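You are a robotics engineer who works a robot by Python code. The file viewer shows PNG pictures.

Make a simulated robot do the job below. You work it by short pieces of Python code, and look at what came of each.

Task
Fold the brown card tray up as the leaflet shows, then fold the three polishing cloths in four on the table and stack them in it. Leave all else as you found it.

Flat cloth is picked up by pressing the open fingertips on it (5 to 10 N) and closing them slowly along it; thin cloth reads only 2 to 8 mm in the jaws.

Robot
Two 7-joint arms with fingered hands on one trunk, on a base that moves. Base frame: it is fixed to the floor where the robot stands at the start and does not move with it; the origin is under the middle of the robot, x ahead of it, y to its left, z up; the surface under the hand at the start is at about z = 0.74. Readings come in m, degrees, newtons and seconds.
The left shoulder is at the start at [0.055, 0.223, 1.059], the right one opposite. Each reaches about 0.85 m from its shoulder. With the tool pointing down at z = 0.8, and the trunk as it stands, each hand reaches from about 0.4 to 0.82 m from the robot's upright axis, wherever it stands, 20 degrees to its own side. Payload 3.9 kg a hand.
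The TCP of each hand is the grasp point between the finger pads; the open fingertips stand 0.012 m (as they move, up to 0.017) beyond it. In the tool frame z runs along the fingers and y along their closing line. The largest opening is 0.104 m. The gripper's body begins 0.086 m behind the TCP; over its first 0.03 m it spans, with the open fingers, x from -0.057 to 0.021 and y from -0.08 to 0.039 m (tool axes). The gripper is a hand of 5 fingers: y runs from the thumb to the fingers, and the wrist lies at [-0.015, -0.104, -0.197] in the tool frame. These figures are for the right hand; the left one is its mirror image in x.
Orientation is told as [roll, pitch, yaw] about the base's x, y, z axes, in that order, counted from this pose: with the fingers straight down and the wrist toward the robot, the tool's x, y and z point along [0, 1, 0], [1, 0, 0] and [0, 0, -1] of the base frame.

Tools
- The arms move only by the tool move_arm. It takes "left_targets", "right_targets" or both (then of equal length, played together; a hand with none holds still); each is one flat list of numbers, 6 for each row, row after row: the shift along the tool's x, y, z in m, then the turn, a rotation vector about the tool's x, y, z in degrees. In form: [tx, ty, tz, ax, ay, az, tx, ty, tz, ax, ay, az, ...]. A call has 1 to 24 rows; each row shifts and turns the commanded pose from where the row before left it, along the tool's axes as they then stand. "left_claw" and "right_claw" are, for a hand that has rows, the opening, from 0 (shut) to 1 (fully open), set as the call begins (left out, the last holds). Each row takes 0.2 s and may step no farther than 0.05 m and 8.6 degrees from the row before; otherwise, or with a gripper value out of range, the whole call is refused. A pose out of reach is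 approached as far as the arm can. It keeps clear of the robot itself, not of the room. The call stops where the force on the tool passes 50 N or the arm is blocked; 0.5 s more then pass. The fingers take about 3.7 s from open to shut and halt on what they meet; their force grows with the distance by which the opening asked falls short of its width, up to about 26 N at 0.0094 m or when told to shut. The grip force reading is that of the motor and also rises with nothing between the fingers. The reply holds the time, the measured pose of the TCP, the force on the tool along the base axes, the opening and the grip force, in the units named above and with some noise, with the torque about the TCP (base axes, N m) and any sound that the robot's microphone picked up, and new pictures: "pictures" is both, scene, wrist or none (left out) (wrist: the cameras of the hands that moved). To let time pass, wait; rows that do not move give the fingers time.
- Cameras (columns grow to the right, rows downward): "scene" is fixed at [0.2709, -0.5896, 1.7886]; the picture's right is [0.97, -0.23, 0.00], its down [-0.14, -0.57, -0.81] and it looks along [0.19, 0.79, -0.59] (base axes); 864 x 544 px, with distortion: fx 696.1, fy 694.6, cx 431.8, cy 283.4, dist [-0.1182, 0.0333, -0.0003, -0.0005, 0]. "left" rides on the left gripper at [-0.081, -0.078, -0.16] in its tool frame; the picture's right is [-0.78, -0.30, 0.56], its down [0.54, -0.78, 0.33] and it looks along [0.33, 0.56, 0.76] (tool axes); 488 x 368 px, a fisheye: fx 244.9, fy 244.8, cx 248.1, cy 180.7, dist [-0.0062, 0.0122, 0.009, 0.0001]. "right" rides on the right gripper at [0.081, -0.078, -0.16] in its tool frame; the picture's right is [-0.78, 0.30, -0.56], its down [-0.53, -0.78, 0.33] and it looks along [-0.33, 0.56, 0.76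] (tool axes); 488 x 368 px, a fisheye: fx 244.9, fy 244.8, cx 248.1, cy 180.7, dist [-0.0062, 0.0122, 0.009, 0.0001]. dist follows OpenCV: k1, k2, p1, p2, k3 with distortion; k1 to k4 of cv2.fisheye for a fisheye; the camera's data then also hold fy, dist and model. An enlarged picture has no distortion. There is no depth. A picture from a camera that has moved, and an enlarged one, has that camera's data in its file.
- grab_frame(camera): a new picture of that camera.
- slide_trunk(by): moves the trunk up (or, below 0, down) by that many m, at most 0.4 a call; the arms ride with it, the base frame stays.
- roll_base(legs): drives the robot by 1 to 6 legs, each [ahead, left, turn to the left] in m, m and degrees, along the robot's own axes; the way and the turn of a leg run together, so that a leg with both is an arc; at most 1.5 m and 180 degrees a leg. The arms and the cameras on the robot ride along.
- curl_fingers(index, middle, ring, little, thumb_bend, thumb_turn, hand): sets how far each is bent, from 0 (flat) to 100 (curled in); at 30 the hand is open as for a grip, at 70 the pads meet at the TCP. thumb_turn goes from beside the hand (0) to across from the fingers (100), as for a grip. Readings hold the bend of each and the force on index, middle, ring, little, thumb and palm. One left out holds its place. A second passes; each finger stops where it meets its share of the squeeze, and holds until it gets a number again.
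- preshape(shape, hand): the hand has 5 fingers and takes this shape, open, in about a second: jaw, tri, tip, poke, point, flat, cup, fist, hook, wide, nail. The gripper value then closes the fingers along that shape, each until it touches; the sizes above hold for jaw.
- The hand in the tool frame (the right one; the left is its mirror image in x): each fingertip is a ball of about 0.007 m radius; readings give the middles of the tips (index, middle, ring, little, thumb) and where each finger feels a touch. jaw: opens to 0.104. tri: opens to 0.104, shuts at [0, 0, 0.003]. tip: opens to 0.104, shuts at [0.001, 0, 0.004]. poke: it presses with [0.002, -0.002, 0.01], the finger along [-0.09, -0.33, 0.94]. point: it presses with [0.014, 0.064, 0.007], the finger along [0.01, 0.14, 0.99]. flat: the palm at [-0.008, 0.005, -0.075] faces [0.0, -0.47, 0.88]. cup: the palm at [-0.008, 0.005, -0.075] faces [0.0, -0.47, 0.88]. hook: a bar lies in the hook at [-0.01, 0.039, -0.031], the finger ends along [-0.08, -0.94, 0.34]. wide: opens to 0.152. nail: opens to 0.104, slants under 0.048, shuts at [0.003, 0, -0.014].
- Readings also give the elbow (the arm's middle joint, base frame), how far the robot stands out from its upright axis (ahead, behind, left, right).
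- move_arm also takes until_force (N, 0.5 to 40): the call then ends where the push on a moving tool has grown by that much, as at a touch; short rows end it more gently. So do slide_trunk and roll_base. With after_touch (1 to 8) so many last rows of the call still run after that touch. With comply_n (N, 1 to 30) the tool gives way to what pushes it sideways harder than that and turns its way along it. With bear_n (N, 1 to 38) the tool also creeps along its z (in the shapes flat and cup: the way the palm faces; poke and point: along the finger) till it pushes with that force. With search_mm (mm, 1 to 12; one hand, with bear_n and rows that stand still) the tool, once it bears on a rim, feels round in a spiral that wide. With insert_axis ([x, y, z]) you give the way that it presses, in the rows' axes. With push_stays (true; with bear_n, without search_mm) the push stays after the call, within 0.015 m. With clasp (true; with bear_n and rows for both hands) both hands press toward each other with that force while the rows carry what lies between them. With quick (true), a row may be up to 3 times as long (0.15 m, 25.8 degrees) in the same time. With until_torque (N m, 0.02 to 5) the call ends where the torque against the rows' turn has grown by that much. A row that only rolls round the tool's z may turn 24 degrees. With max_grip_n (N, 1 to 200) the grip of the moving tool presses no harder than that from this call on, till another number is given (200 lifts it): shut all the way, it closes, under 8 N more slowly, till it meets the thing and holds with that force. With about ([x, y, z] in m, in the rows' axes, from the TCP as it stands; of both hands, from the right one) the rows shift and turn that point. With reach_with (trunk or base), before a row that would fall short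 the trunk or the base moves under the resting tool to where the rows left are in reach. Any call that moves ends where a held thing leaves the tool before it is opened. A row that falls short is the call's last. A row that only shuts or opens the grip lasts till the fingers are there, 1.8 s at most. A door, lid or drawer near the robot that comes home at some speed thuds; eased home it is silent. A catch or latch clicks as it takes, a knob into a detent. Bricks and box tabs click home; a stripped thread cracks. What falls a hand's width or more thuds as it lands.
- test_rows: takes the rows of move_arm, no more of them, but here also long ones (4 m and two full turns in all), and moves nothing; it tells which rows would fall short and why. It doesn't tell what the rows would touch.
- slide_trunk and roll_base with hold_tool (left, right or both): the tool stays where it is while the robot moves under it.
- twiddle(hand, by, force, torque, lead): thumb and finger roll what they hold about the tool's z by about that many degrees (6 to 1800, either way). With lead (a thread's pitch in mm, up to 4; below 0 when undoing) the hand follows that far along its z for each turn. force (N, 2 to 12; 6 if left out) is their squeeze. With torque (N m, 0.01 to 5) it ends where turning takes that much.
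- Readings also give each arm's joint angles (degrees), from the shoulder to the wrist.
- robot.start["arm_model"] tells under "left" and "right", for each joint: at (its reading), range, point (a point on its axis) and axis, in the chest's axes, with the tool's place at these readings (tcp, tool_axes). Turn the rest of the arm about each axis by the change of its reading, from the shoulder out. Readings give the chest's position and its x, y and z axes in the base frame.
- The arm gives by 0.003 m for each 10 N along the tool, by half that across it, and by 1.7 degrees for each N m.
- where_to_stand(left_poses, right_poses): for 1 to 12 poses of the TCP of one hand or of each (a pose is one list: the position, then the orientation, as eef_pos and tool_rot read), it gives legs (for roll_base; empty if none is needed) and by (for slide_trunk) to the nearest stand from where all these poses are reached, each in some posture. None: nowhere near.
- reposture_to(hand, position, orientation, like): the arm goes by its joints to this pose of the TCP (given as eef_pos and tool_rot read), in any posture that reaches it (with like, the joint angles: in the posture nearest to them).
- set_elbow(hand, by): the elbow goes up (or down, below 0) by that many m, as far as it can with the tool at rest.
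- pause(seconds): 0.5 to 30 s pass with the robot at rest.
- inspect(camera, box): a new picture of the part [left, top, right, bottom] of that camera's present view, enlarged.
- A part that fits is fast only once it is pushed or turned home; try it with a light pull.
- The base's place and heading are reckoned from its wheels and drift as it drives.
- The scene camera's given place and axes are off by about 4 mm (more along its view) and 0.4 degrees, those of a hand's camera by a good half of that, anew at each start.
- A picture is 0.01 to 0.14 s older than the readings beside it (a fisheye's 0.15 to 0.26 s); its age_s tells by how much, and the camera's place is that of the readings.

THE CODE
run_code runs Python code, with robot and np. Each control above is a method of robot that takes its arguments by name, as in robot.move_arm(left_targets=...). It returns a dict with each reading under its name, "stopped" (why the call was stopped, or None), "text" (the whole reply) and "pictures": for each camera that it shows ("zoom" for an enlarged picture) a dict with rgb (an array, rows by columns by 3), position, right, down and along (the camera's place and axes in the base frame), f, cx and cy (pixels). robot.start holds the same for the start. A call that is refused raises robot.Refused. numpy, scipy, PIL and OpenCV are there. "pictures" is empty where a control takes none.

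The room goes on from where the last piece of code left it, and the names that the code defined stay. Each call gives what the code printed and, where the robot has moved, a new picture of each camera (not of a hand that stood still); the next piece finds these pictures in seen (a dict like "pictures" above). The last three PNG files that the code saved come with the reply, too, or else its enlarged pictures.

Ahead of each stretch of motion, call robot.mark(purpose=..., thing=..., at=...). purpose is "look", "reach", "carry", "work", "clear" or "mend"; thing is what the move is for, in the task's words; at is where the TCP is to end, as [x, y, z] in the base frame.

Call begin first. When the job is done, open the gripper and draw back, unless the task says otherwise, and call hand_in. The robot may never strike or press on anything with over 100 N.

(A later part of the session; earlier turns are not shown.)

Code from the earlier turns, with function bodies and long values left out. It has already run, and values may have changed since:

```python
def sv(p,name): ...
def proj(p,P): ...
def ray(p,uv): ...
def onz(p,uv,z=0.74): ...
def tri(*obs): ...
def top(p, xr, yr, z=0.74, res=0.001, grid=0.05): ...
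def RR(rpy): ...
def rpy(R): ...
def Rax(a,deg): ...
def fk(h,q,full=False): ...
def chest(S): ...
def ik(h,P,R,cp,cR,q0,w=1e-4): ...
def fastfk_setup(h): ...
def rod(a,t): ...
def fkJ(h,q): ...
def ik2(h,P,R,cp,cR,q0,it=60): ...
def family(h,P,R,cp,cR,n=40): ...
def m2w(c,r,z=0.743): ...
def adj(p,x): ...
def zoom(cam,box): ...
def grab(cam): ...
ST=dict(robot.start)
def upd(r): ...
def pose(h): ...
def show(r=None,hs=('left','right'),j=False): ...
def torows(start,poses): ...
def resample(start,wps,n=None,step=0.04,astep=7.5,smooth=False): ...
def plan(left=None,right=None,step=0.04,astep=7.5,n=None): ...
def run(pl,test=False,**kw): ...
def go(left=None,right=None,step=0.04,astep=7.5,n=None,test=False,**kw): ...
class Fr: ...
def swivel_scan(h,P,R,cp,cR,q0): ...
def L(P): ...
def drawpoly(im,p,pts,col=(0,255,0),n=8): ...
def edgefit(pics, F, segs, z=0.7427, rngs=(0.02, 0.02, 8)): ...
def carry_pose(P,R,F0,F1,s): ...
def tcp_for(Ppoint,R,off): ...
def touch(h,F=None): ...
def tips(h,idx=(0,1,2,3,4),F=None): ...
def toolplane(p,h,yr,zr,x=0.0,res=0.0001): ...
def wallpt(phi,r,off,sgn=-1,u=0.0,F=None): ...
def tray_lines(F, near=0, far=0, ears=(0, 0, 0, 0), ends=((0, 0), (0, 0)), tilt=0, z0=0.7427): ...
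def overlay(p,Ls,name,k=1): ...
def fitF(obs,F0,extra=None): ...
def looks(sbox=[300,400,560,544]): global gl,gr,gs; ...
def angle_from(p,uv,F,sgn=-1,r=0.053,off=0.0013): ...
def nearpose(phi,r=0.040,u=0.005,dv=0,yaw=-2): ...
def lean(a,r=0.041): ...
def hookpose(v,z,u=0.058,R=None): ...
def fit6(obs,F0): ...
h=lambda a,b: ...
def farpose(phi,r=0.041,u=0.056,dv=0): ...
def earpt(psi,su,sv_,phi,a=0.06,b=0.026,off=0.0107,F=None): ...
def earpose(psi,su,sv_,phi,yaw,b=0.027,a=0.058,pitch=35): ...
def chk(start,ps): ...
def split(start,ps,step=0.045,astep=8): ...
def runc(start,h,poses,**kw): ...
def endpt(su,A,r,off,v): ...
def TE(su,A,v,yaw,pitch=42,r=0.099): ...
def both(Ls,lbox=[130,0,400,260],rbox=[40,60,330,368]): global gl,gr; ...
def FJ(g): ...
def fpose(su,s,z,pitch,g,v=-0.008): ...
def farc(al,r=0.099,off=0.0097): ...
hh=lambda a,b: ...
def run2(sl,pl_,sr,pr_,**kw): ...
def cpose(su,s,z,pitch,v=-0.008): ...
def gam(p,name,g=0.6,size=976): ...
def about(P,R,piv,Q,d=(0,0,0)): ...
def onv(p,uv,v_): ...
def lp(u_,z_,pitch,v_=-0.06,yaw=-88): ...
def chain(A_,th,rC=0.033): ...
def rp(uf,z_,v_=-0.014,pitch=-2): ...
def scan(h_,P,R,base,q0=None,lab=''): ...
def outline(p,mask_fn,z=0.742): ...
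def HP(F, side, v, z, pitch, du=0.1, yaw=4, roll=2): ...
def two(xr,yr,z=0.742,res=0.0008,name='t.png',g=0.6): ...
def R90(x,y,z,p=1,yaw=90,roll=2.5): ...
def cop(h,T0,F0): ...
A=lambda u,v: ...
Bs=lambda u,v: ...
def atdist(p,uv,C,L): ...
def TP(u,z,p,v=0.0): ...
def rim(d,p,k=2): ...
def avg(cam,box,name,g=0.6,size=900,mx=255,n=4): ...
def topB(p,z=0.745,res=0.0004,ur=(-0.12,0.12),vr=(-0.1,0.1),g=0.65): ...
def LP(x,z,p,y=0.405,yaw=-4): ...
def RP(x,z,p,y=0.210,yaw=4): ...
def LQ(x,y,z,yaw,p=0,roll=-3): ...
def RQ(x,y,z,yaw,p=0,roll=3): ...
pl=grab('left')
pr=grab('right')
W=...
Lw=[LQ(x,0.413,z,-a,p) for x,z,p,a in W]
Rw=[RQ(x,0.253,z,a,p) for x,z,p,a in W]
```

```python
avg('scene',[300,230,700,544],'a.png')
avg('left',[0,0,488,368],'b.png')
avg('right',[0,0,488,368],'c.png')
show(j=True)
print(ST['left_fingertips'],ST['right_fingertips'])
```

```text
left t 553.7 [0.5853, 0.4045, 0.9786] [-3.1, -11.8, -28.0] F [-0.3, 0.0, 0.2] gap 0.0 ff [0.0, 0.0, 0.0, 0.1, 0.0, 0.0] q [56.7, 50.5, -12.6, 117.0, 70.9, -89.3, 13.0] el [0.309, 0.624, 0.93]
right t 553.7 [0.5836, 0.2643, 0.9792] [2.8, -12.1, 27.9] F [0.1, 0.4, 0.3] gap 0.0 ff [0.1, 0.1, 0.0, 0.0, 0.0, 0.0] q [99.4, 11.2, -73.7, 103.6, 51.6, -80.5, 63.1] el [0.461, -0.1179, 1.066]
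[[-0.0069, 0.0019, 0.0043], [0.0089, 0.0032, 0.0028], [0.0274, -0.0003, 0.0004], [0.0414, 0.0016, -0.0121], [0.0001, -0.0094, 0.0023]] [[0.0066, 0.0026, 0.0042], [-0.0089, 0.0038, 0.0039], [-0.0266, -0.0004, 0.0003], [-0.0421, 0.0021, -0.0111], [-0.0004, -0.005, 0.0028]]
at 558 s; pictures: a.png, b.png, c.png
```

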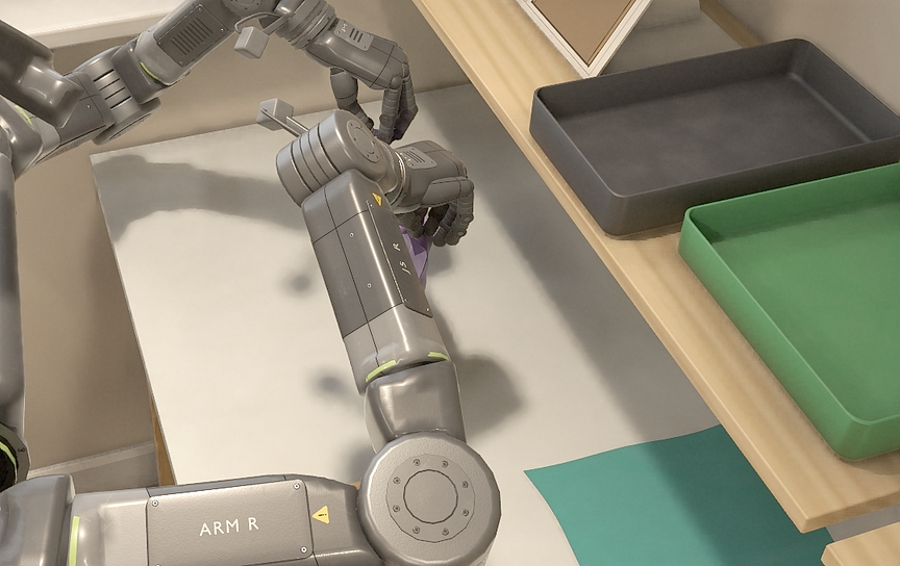

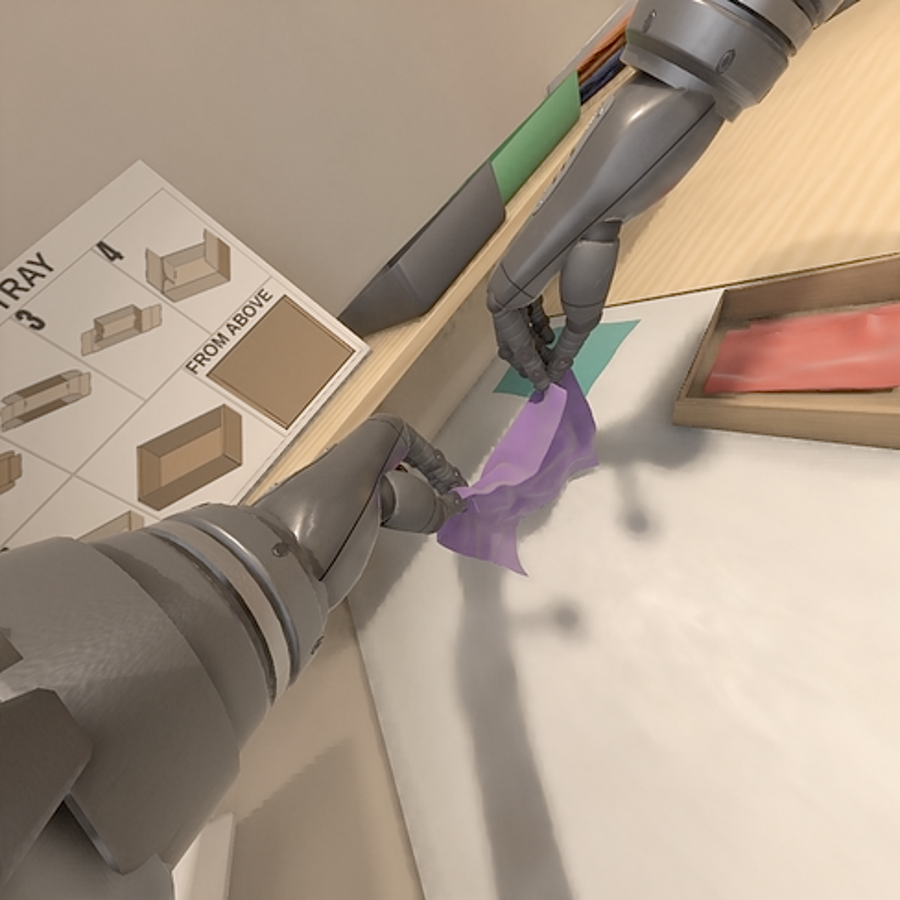

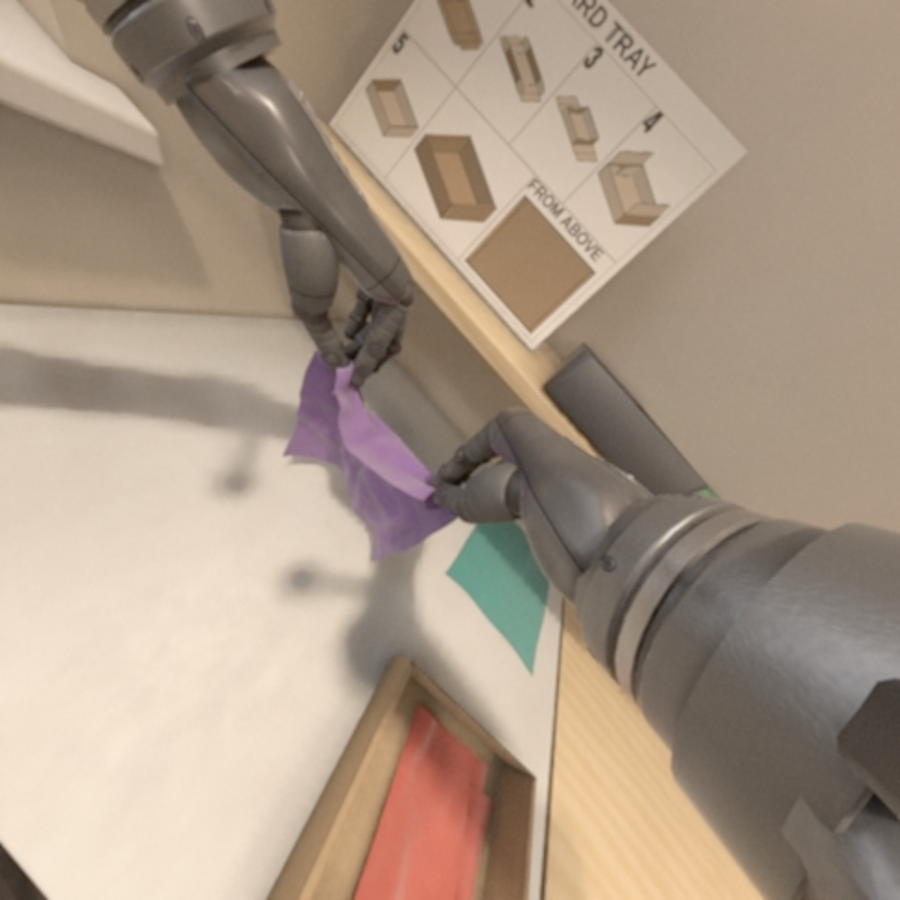

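```python
avg('left',[225,130,345,250],'b.png')
avg('right',[140,130,260,250],'c.png')
```

```text
at 558 s; pictures: b.png, c.png
```

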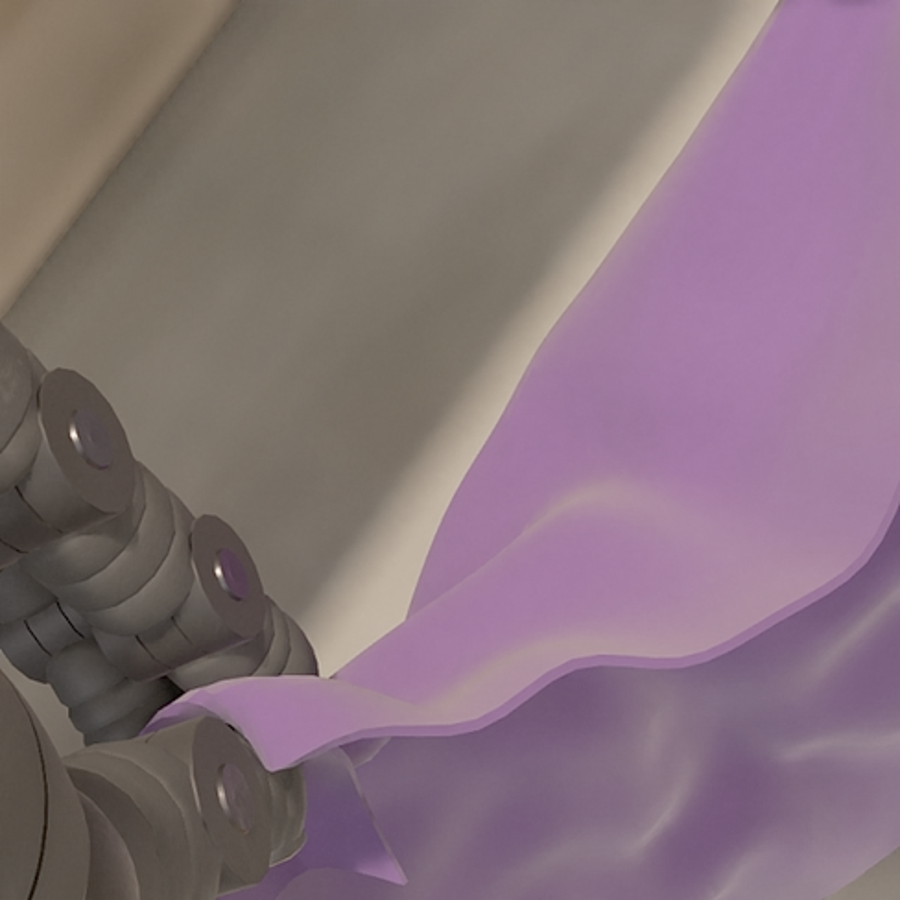

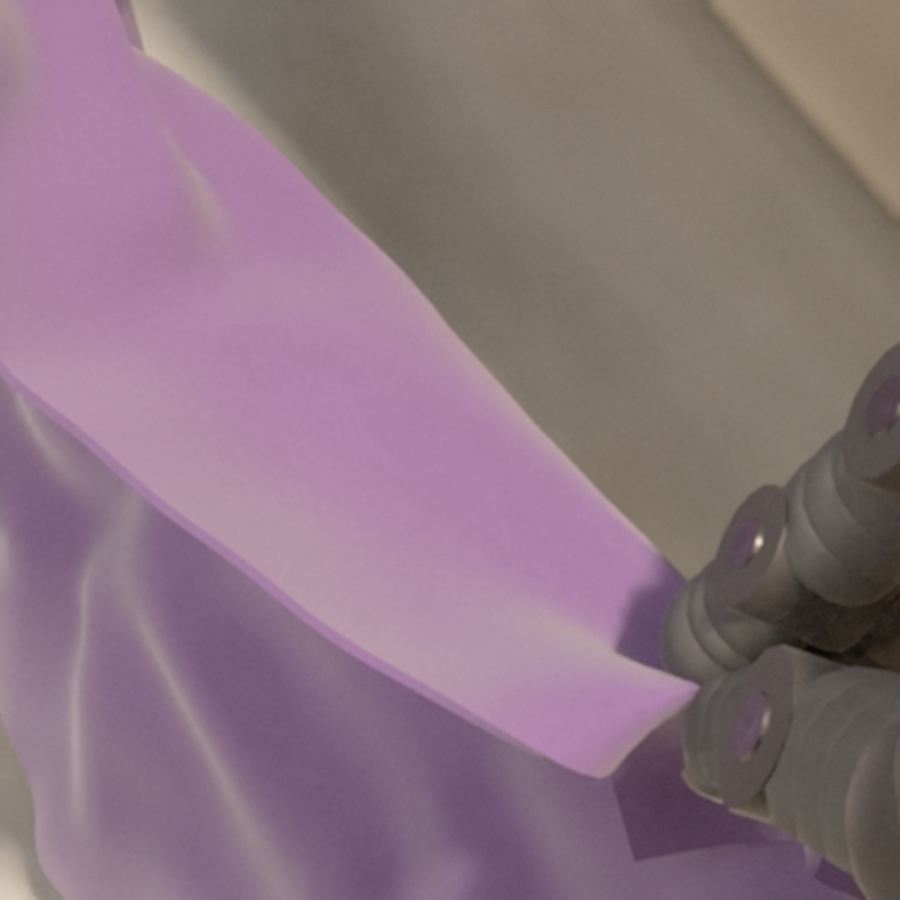

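```python
W=[(0.622,0.975,40,24),(0.612,0.955,37,24),(0.562,0.92,28,23),(0.505,0.865,15,22),(0.46,0.815,3,22),(0.434,0.788,-5,22),(0.430,0.778,-7,22),(0.430,0.767,-8,22)]
pl=[LQ(x,0.413,z,-a,p) for x,z,p,a in W]; pr=[RQ(x,0.253,z,a,p) for x,z,p,a in W]
r=go(left=pl,right=pr,n=23,test=True)
print(r['text'] if isinstance(r,dict) else r)
print(pl[0])
# hand hull check against shelf
def hull(P,side):
    p,Rm=P
    s=1 if side=='right' else -1
    pts=np.array([[s*-0.058,0.05,-0.02],[s*-0.058,0.06,-0.06],[s*0.024,0.06,-0.06],[s*-0.058,0.039,-0.09],[s*0.02,0.039,-0.09],[s*-0.058,0.02,-0.12]])
    return p+(Rm.apply(pts) if hasattr(Rm,'apply') else pts@Rm.T)
for P in pl[:3]: print(np.round(hull(P,'left'),3).tolist())
```

```text
23 rows; test: every row is in reach
left fingertips at the last pose, as now bent (base frame): [[0.429, 0.406, 0.763], [0.435, 0.421, 0.763], [0.44, 0.439, 0.766], [0.449, 0.452, 0.776], [0.421, 0.417, 0.765]]
right fingertips at the last pose, as now bent (base frame): [[0.43, 0.261, 0.762], [0.437, 0.247, 0.761], [0.44, 0.228, 0.765], [0.45, 0.215, 0.776], [0.426, 0.252, 0.764]]
every row is in reach
left fingertips at the last pose, as now bent (base frame): [[0.429, 0.406, 0.763], [0.435, 0.421, 0.763], [0.44, 0.439, 0.766], [0.449, 0.452, 0.776], [0.421, 0.417, 0.765]]
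right fingertips at the last pose, as now bent (base frame): [[0.43, 0.261, 0.762], [0.437, 0.247, 0.761], [0.44, 0.228, 0.765], [0.45, 0.215, 0.776], [0.426, 0.252, 0.764]]
(array([0.622, 0.413, 0.975]), array([[ 0.4369,  0.6998,  0.5651],
       [ 0.8986, -0.3116, -0.3089],
       [-0.0401,  0.6428, -0.765 ]]))
[[0.671, 0.456, 1.02], [0.655, 0.465, 1.057], [0.62, 0.391, 1.06], [0.624, 0.481, 1.067], [0.59, 0.411, 1.07], [0.594, 0.496, 1.077]]
[[0.663, 0.455, 0.999], [0.649, 0.463, 1.037], [0.614, 0.389, 1.04], [0.618, 0.479, 1.048], [0.584, 0.409, 1.051], [0.588, 0.494, 1.06]]
[[0.618, 0.453, 0.958], [0.61, 0.459, 0.998], [0.576, 0.384, 1.002], [0.581, 0.473, 1.015], [0.548, 0.402, 1.019], [0.553, 0.487, 1.033]]
at 558 s; pictures: scene
```

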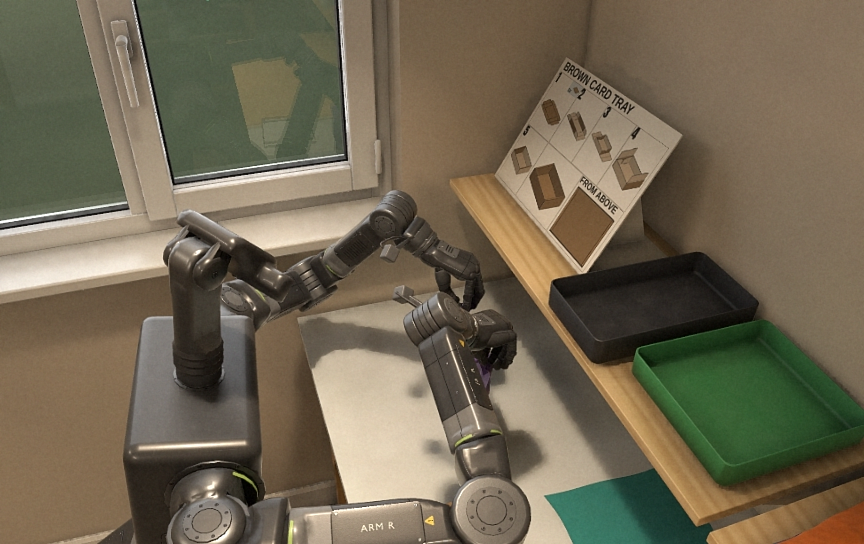

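```python
W=[(0.613,0.972,36,25),(0.608,0.953,35,24),(0.560,0.92,28,23),(0.503,0.865,15,22),(0.458,0.815,3,22),(0.432,0.790,-5,22),(0.428,0.781,-7,22)]
pl=[LQ(x,0.412,z,-a,p) for x,z,p,a in W]; pr=[RQ(x,0.254,z,a,p) for x,z,p,a in W]
robot.mark(purpose='mend',thing='purple polishing cloth',at=[0.428,0.412,0.781])
r=go(left=pl,right=pr,n=23)
show(r)
two((0.33,0.72),(0.14,0.52))
```

```text
> left joints allow a turn about the tool's z of: [220.0, -10.0]
  > right joints allow a turn about the tool's z of: [90.0, -240.0]
left t 563.4 [0.4276, 0.4121, 0.7814] [-2.9, 7.0, -21.9] F [-0.7, -2.0, 0.0] gap 0.0 ff [0.2, 0.1, 0.0, 0.0, 0.0, 0.1]
right t 563.4 [0.4285, 0.2556, 0.7811] [3.1, 7.0, 22.0] F [-0.4, 2.1, 0.1] gap 0.0 ff [0.1, 0.0, 0.0, 0.0, 0.0, 0.1]
at 563 s; pictures: scene, right, left, t.png
```

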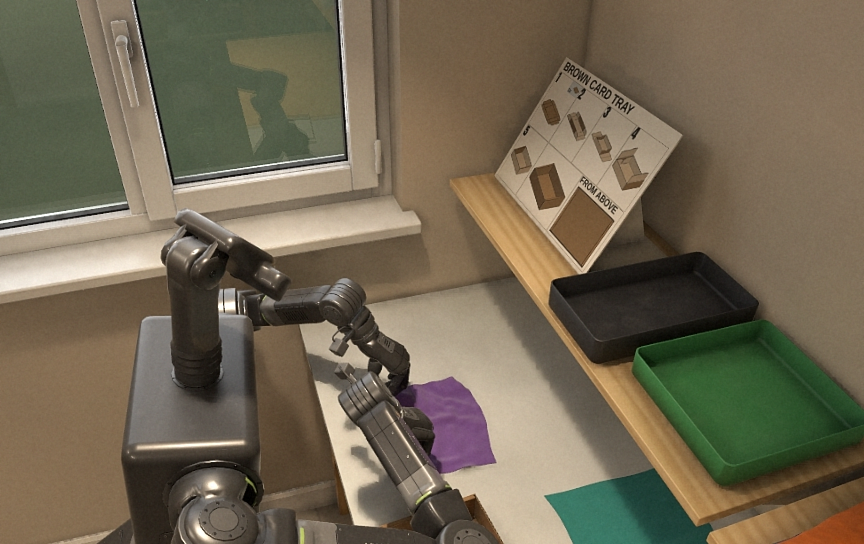

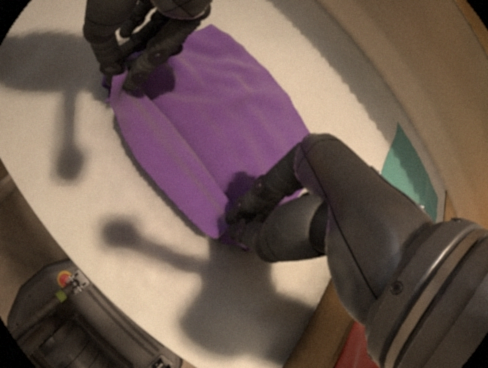

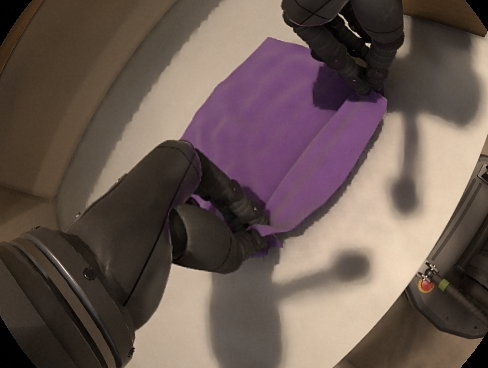

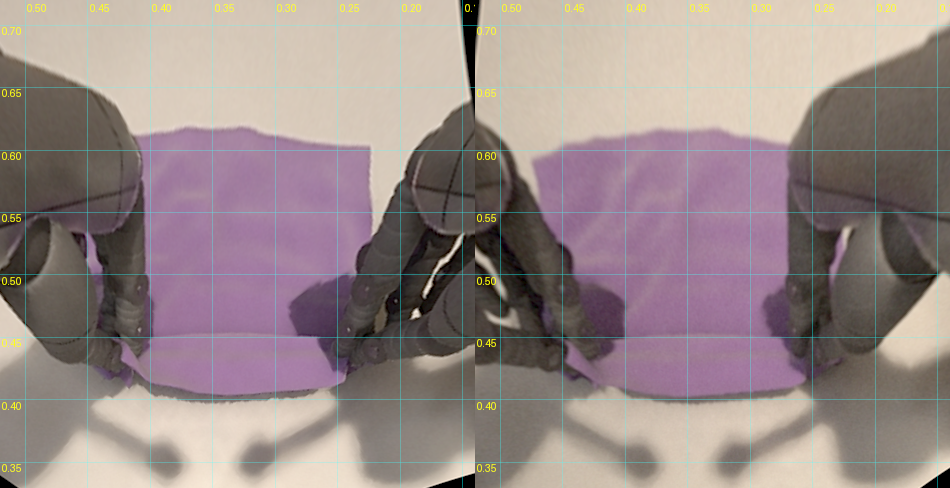

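```python
avg('left',[320,50,420,150],'a.png')
avg('right',[70,45,170,145],'b.png')
avg('scene',[360,340,520,490],'c.png')
```

```text
at 563 s; pictures: a.png, b.png, c.png
```

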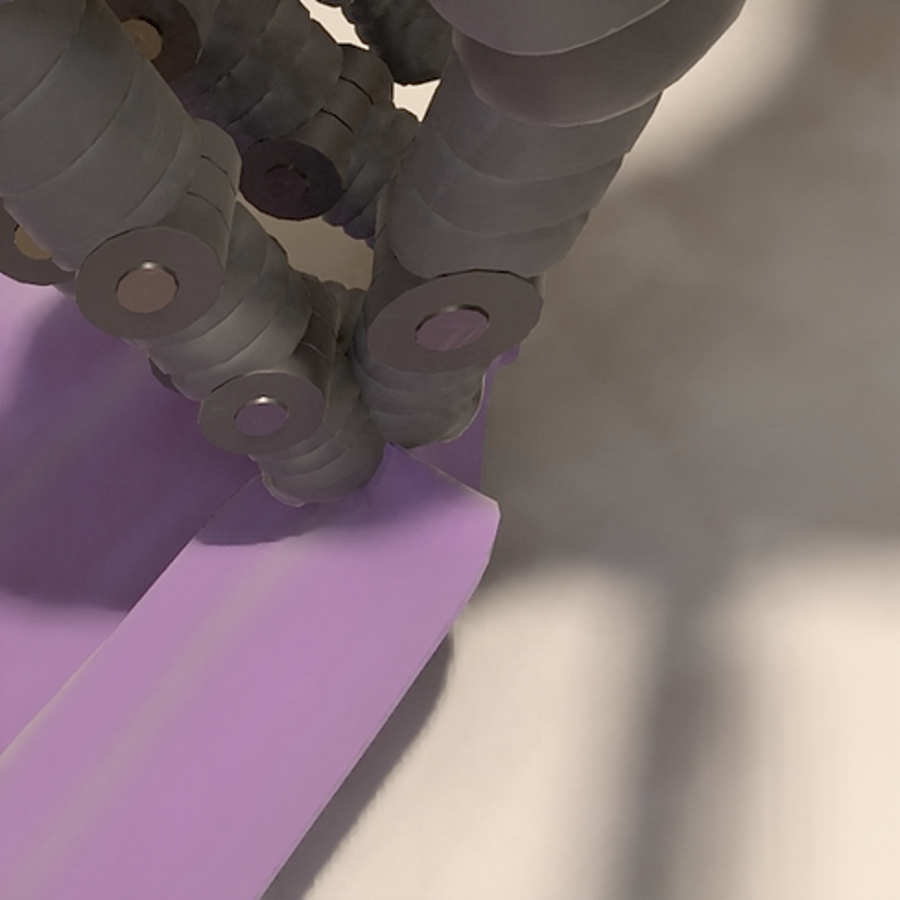

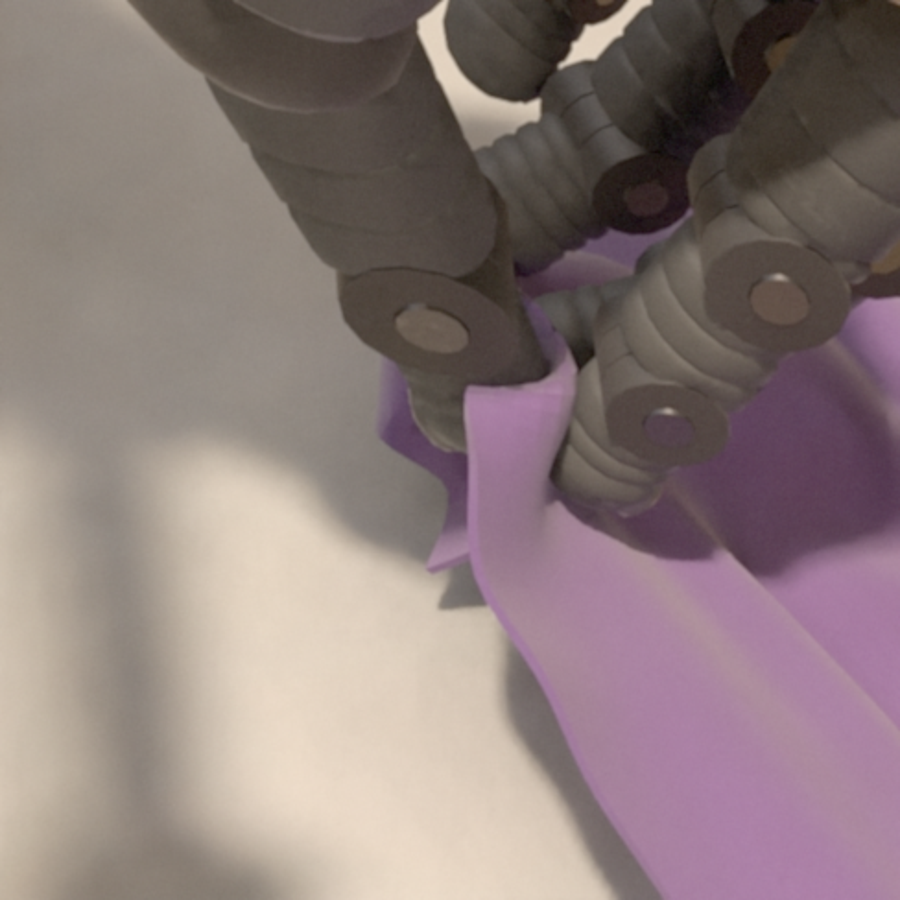

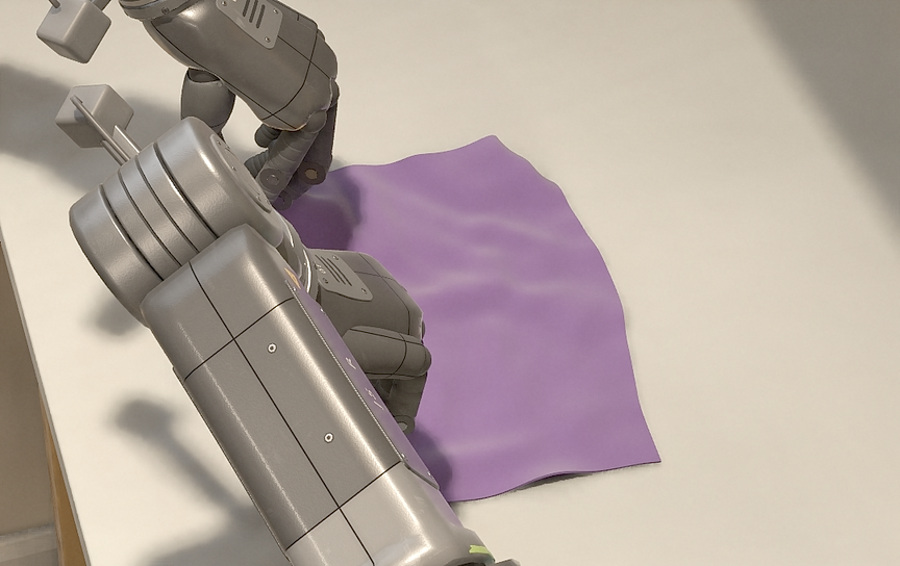

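```python
avg('left',[220,190,310,280],'a.png')
avg('right',[185,185,275,275],'b.png')
```

```text
at 563 s; pictures: a.png, b.png
```

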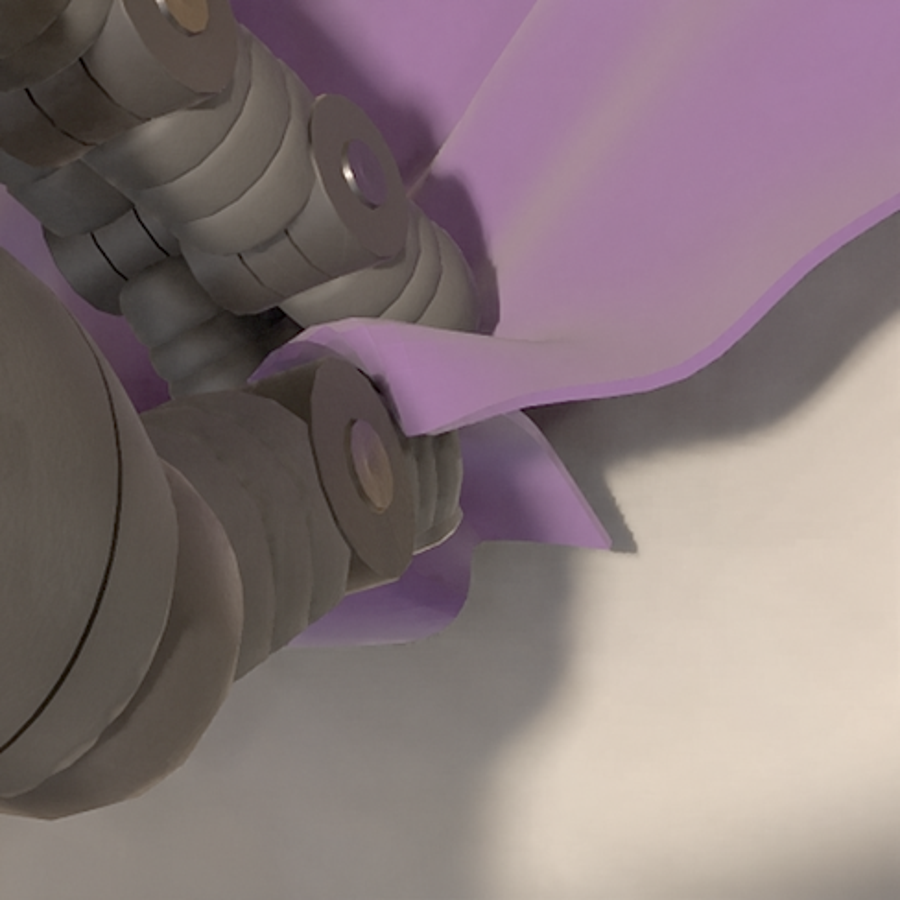

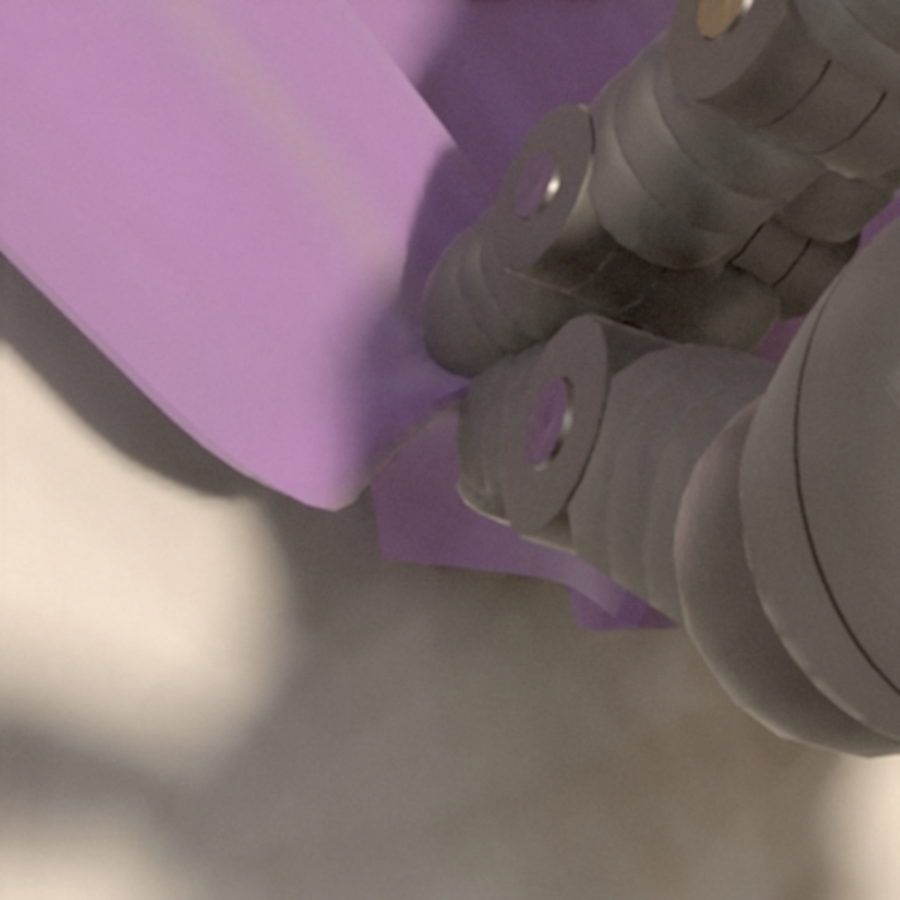

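```python
robot.mark(purpose='clear',thing='purple polishing cloth',at=[0.45,0.43,0.815])
W=[(0.426,0.413,0.779,-7,22),(0.422,0.417,0.779,-6,22),(0.418,0.423,0.781,-5,21),(0.417,0.428,0.79,-3,19),(0.428,0.43,0.81,0,15),(0.45,0.43,0.82,2,10)]
pl=[LQ(x,y,z,-a,p) for x,y,z,p,a in W]; pr=[RQ(x,0.666-y,z,a,p) for x,y,z,p,a in W]
sl=pose('left'); sr=pose('right')
pl=[pl[0],pl[0],pl[1],pl[1]]+pl[2:]; pr=[pr[0],pr[0],pr[1],pr[1]]+pr[2:]
r=run2(sl,pl,sr,pr,left_claw=0.45,right_claw=0.45)
show(r)
two((0.33,0.72),(0.14,0.52))
avg('scene',[360,340,520,490],'c.png')
```

```text
> left hand out of reach, approached as far as the arm can: row 7 (row 7: joint 4 at its end (1 is at the shoulder); short by 0.011 m and 3.0 degrees)
  > left joints allow a turn about the tool's z of: [220.0, 0.0]
  > right joints allow a turn about the tool's z of: [70.0, -260.0]
left t 565.3 [0.4246, 0.4306, 0.7992] [-3.1, 1.8, -17.1] F [-0.6, -0.2, 0.1] gap 0.0466 ff [0.0, 0.1, 0.1, 0.1, 0.1, 0.0]
right t 565.3 [0.4276, 0.2348, 0.8095] [2.9, 0.0, 14.8] F [-0.3, -0.2, 0.3] gap 0.0468 ff [0.0, 0.1, 0.0, 0.0, 0.1, 0.0]
at 565 s; pictures: scene, right, left, t.png, c.png
```

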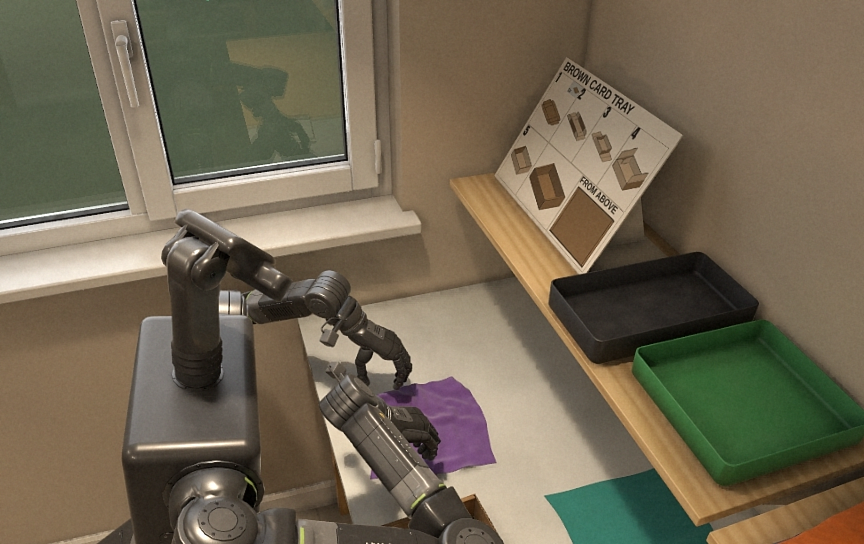

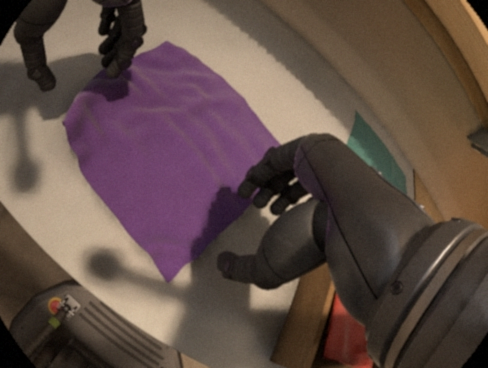

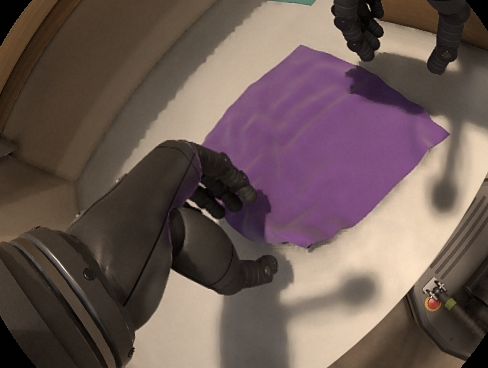

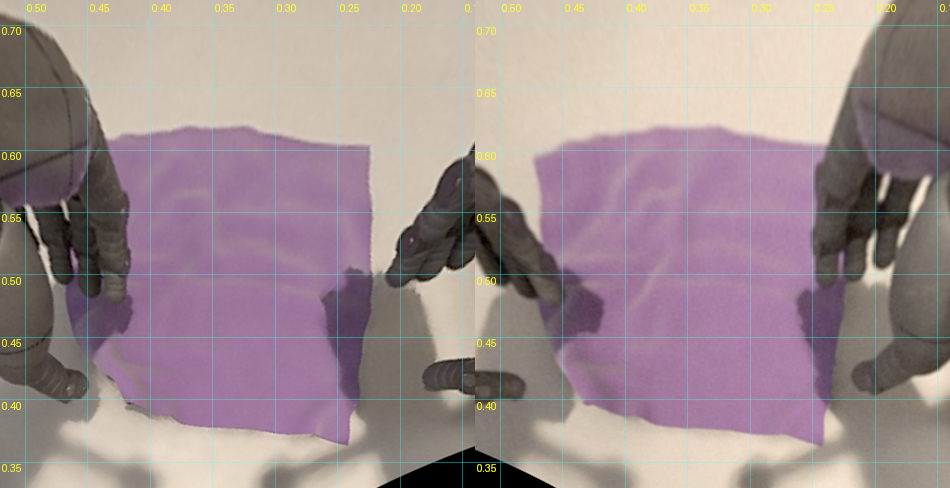

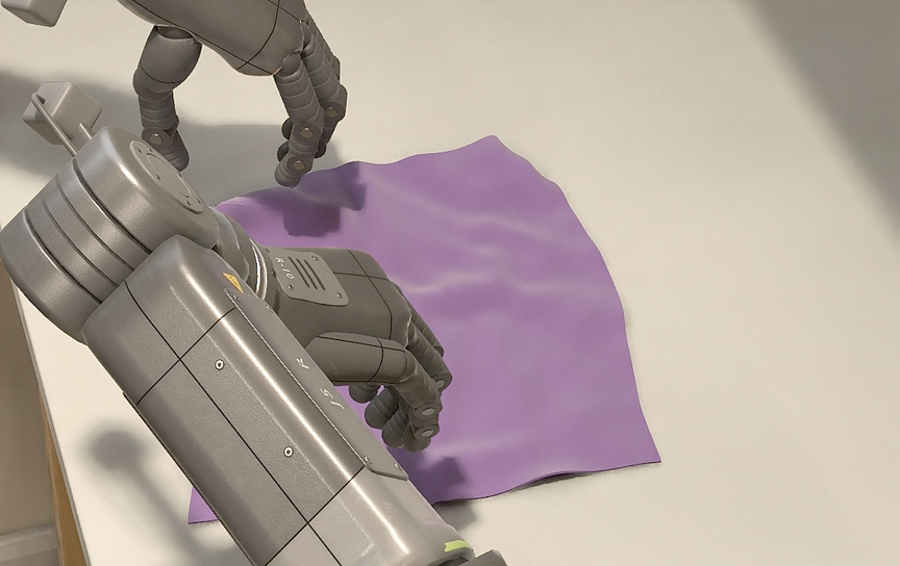

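```python
avg('left',[235,175,355,295],'a.png')
avg('right',[35,60,135,160],'b.png')
two((0.35,0.52),(0.33,0.50),res=0.00035)
```

```text
at 565 s; pictures: a.png, b.png, t.png
```

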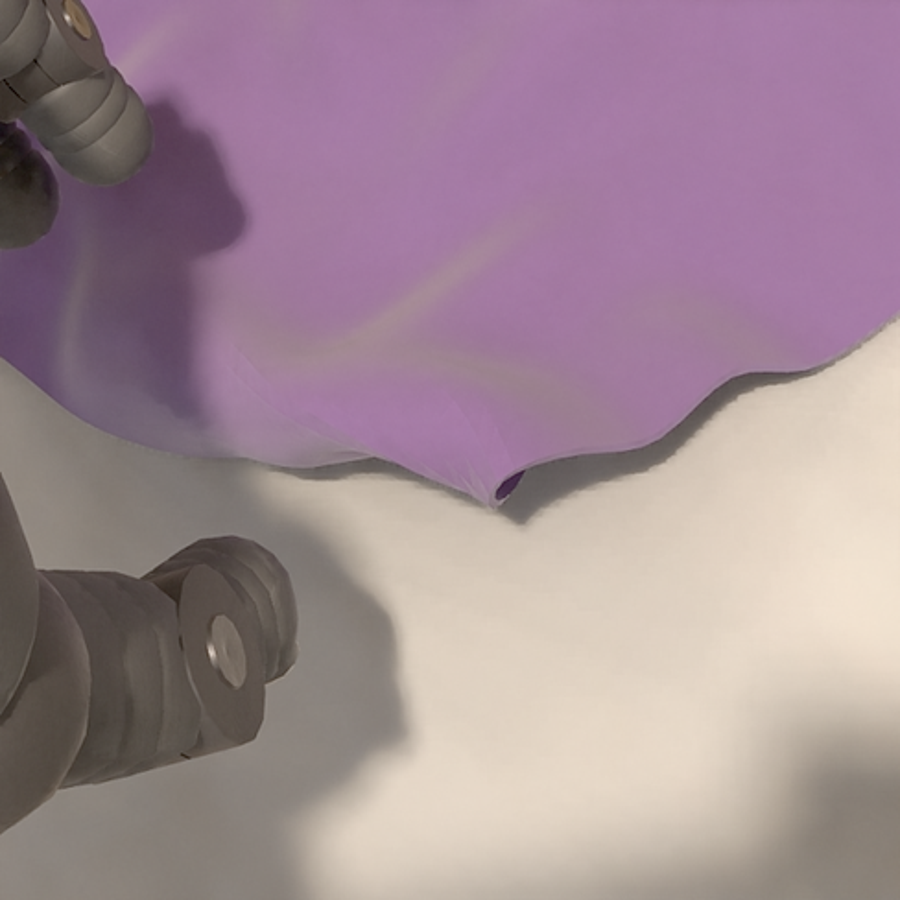

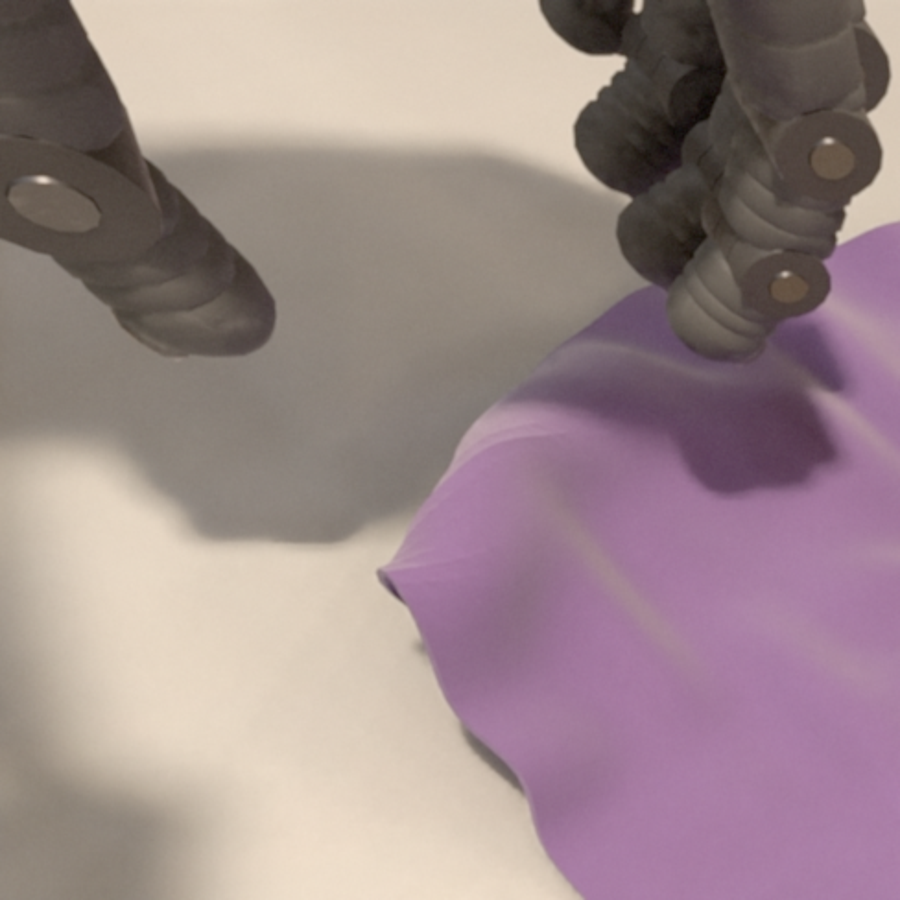

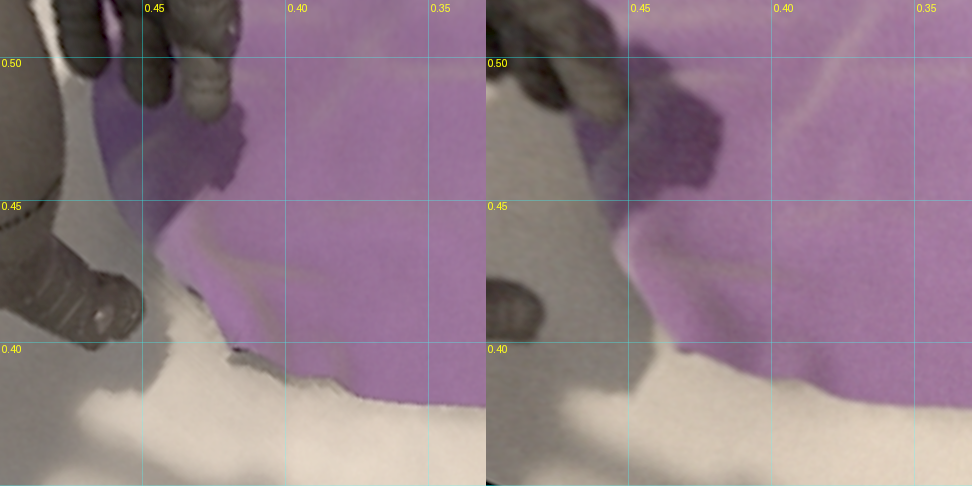

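```python
F=Fr((0.487,0.3465),0)
pl=[LQ(0.46,0.437,0.80,-10,0.5,-2.7),HP(F,'left',0,0.778,0.1,0.096,4,2.5),HP(F,'left',0,0.757,0.1,0.096,4,2.5)]
pr=[RQ(0.46,0.243,0.803,9,0.2,2.7),HP(F,'right',0,0.778,0.1,0.096,4,2.5),HP(F,'right',0,0.757,0.1,0.096,4,2.5)]
print(pl[-1][0],pr[-1][0])
r=go(left=pl,right=pr,n=7,test=True)
```

```text
Traceback (most recent call last):
  File "code266", line 2, in <module>
    pl=[LQ(0.46,0.437,0.80,-10,0.5,-2.7),HP(F,'left',0,0.778,0.1,0.096,4,2.5),HP(F,'left',0,0.757,0.1,0.096,4,2.5)]
                                         ~~^^^^^^^^^^^^^^^^^^^^^^^^^^^^^^^^^^
  File "code157", line 3, in HP
    return F.w(side*du,v,z),F.R(-side*yaw,pitch,-side*roll)
               ~~~~^~~
TypeError: can't multiply sequence by non-int of type 'float'
at 565 s; pictures: none, as the robot has not moved
```

```python
for s in (1,-1):
    P=HP(F,s,0,0.757,0.1,0.096,4,2.5); print(s,P[0],np.round(P[1],3).tolist())
print(np.round(LQ(0.487,0.4425,0.757,-4,0.1,-2.5)[1],3).tolist())
```

```text
1 [0.487  0.4425 0.757 ] [[0.07, 0.998, -0.001], [0.997, -0.07, -0.044], [-0.044, 0.002, -0.999]]
-1 [0.487  0.2505 0.757 ] [[-0.07, 0.998, -0.001], [0.997, 0.07, 0.044], [0.044, 0.002, -0.999]]
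[[0.07, 0.998, -0.001], [0.997, -0.07, -0.044], [-0.044, 0.002, -0.999]]
at 565 s; pictures: none, as the robot has not moved
```

```python
pl=[LQ(0.46,0.437,0.80,-10,0.5,-2.7),HP(F,1,0,0.778,0.1,0.096,4,2.5),HP(F,1,0,0.757,0.1,0.096,4,2.5)]
pr=[RQ(0.46,0.243,0.803,9,0.2,2.7),HP(F,-1,0,0.778,0.1,0.096,4,2.5),HP(F,-1,0,0.757,0.1,0.096,4,2.5)]
robot.mark(purpose='reach',thing='purple polishing cloth',at=[0.487,0.4425,0.757])
r=go(left=pl,right=pr,n=7)
show(r)
T0={h_:np.array(r[h_+'_torque']) for h_ in ('left','right')}; F0={h_:np.array(r[h_+'_force']) for h_ in ('left','right')}
two((0.33,0.72),(0.14,0.52))
```

```text
> left joints allow a turn about the tool's z of: [220.0, -50.0]
  > right joints allow a turn about the tool's z of: [80.0, -250.0]
left t 567.2 [0.4865, 0.4422, 0.7565] [-2.4, -0.2, -4.0] F [-0.8, -0.3, 0.3] gap 0.0466 ff [0.1, 0.0, 0.0, 0.0, 0.0, 0.0]
right t 567.2 [0.4881, 0.2512, 0.757] [2.4, -0.3, 4.1] F [-0.1, 0.2, 0.3] gap 0.0468 ff [0.0, 0.0, 0.1, 0.0, 0.0, 0.0]
at 567 s; pictures: scene, right, left, t.png
```

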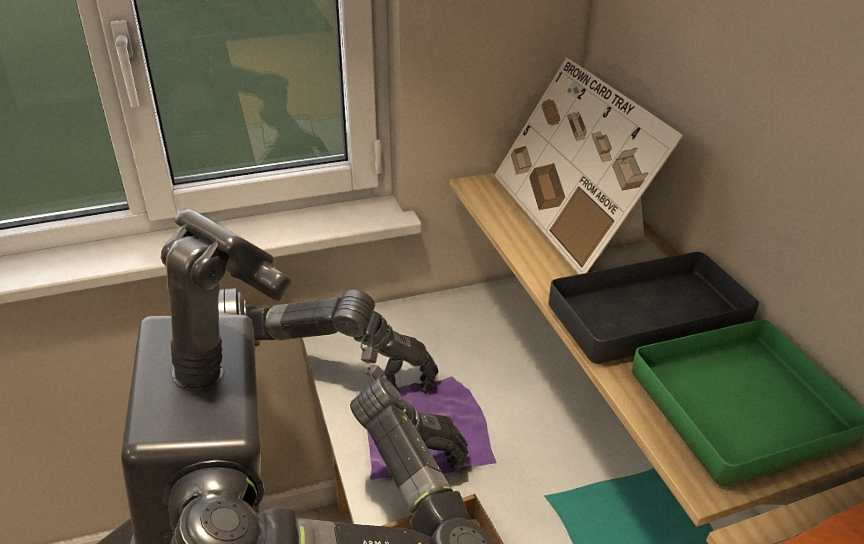

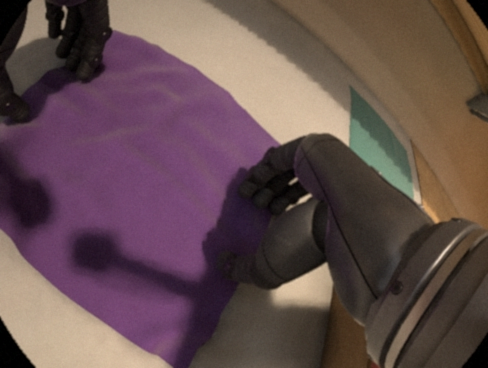

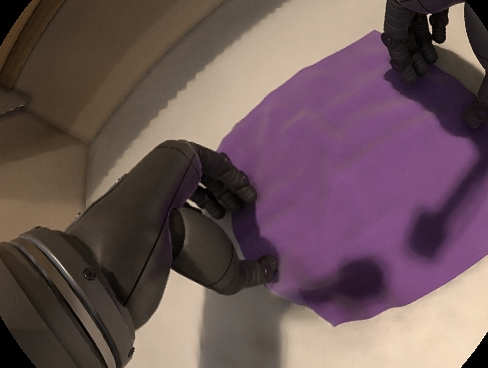

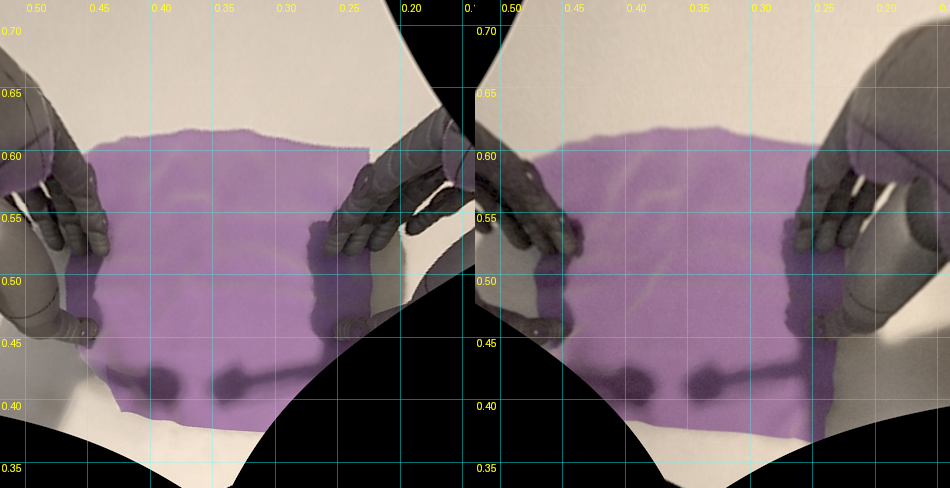

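```python
robot.mark(purpose='work',thing='purple polishing cloth',at=[0.487,0.4425,0.752])
r=robot.move_arm(left_targets=[0]*24,right_targets=[0]*24,bear_n=7); upd(r); show(r)
for h_ in ('left','right'): print(h_,cop(h_,T0[h_],F0[h_]))
```

```text
> left joints allow a turn about the tool's z of: [220.0, -50.0]
  > right joints allow a turn about the tool's z of: [80.0, -250.0]
left t 568.3 [0.4867, 0.4415, 0.7523] [-2.3, -0.6, -3.9] F [-0.1, -0.9, 6.8] gap 0.0471 ff [0.1, 0.0, 0.0, 0.0, 0.0, 0.1]
right t 568.3 [0.4875, 0.2516, 0.7526] [2.5, -0.4, 4.1] F [-0.4, 0.1, 8.5] gap 0.0473 ff [0.0, 0.0, 0.1, 0.0, 0.0, 0.0]
left (np.float64(6.5), 'cop x,y', array([0.0103, 0.0148]))
right (np.float64(8.2), 'cop x,y', array([-0.0087, -0.0152]))
at 568 s; pictures: scene, right, left
```

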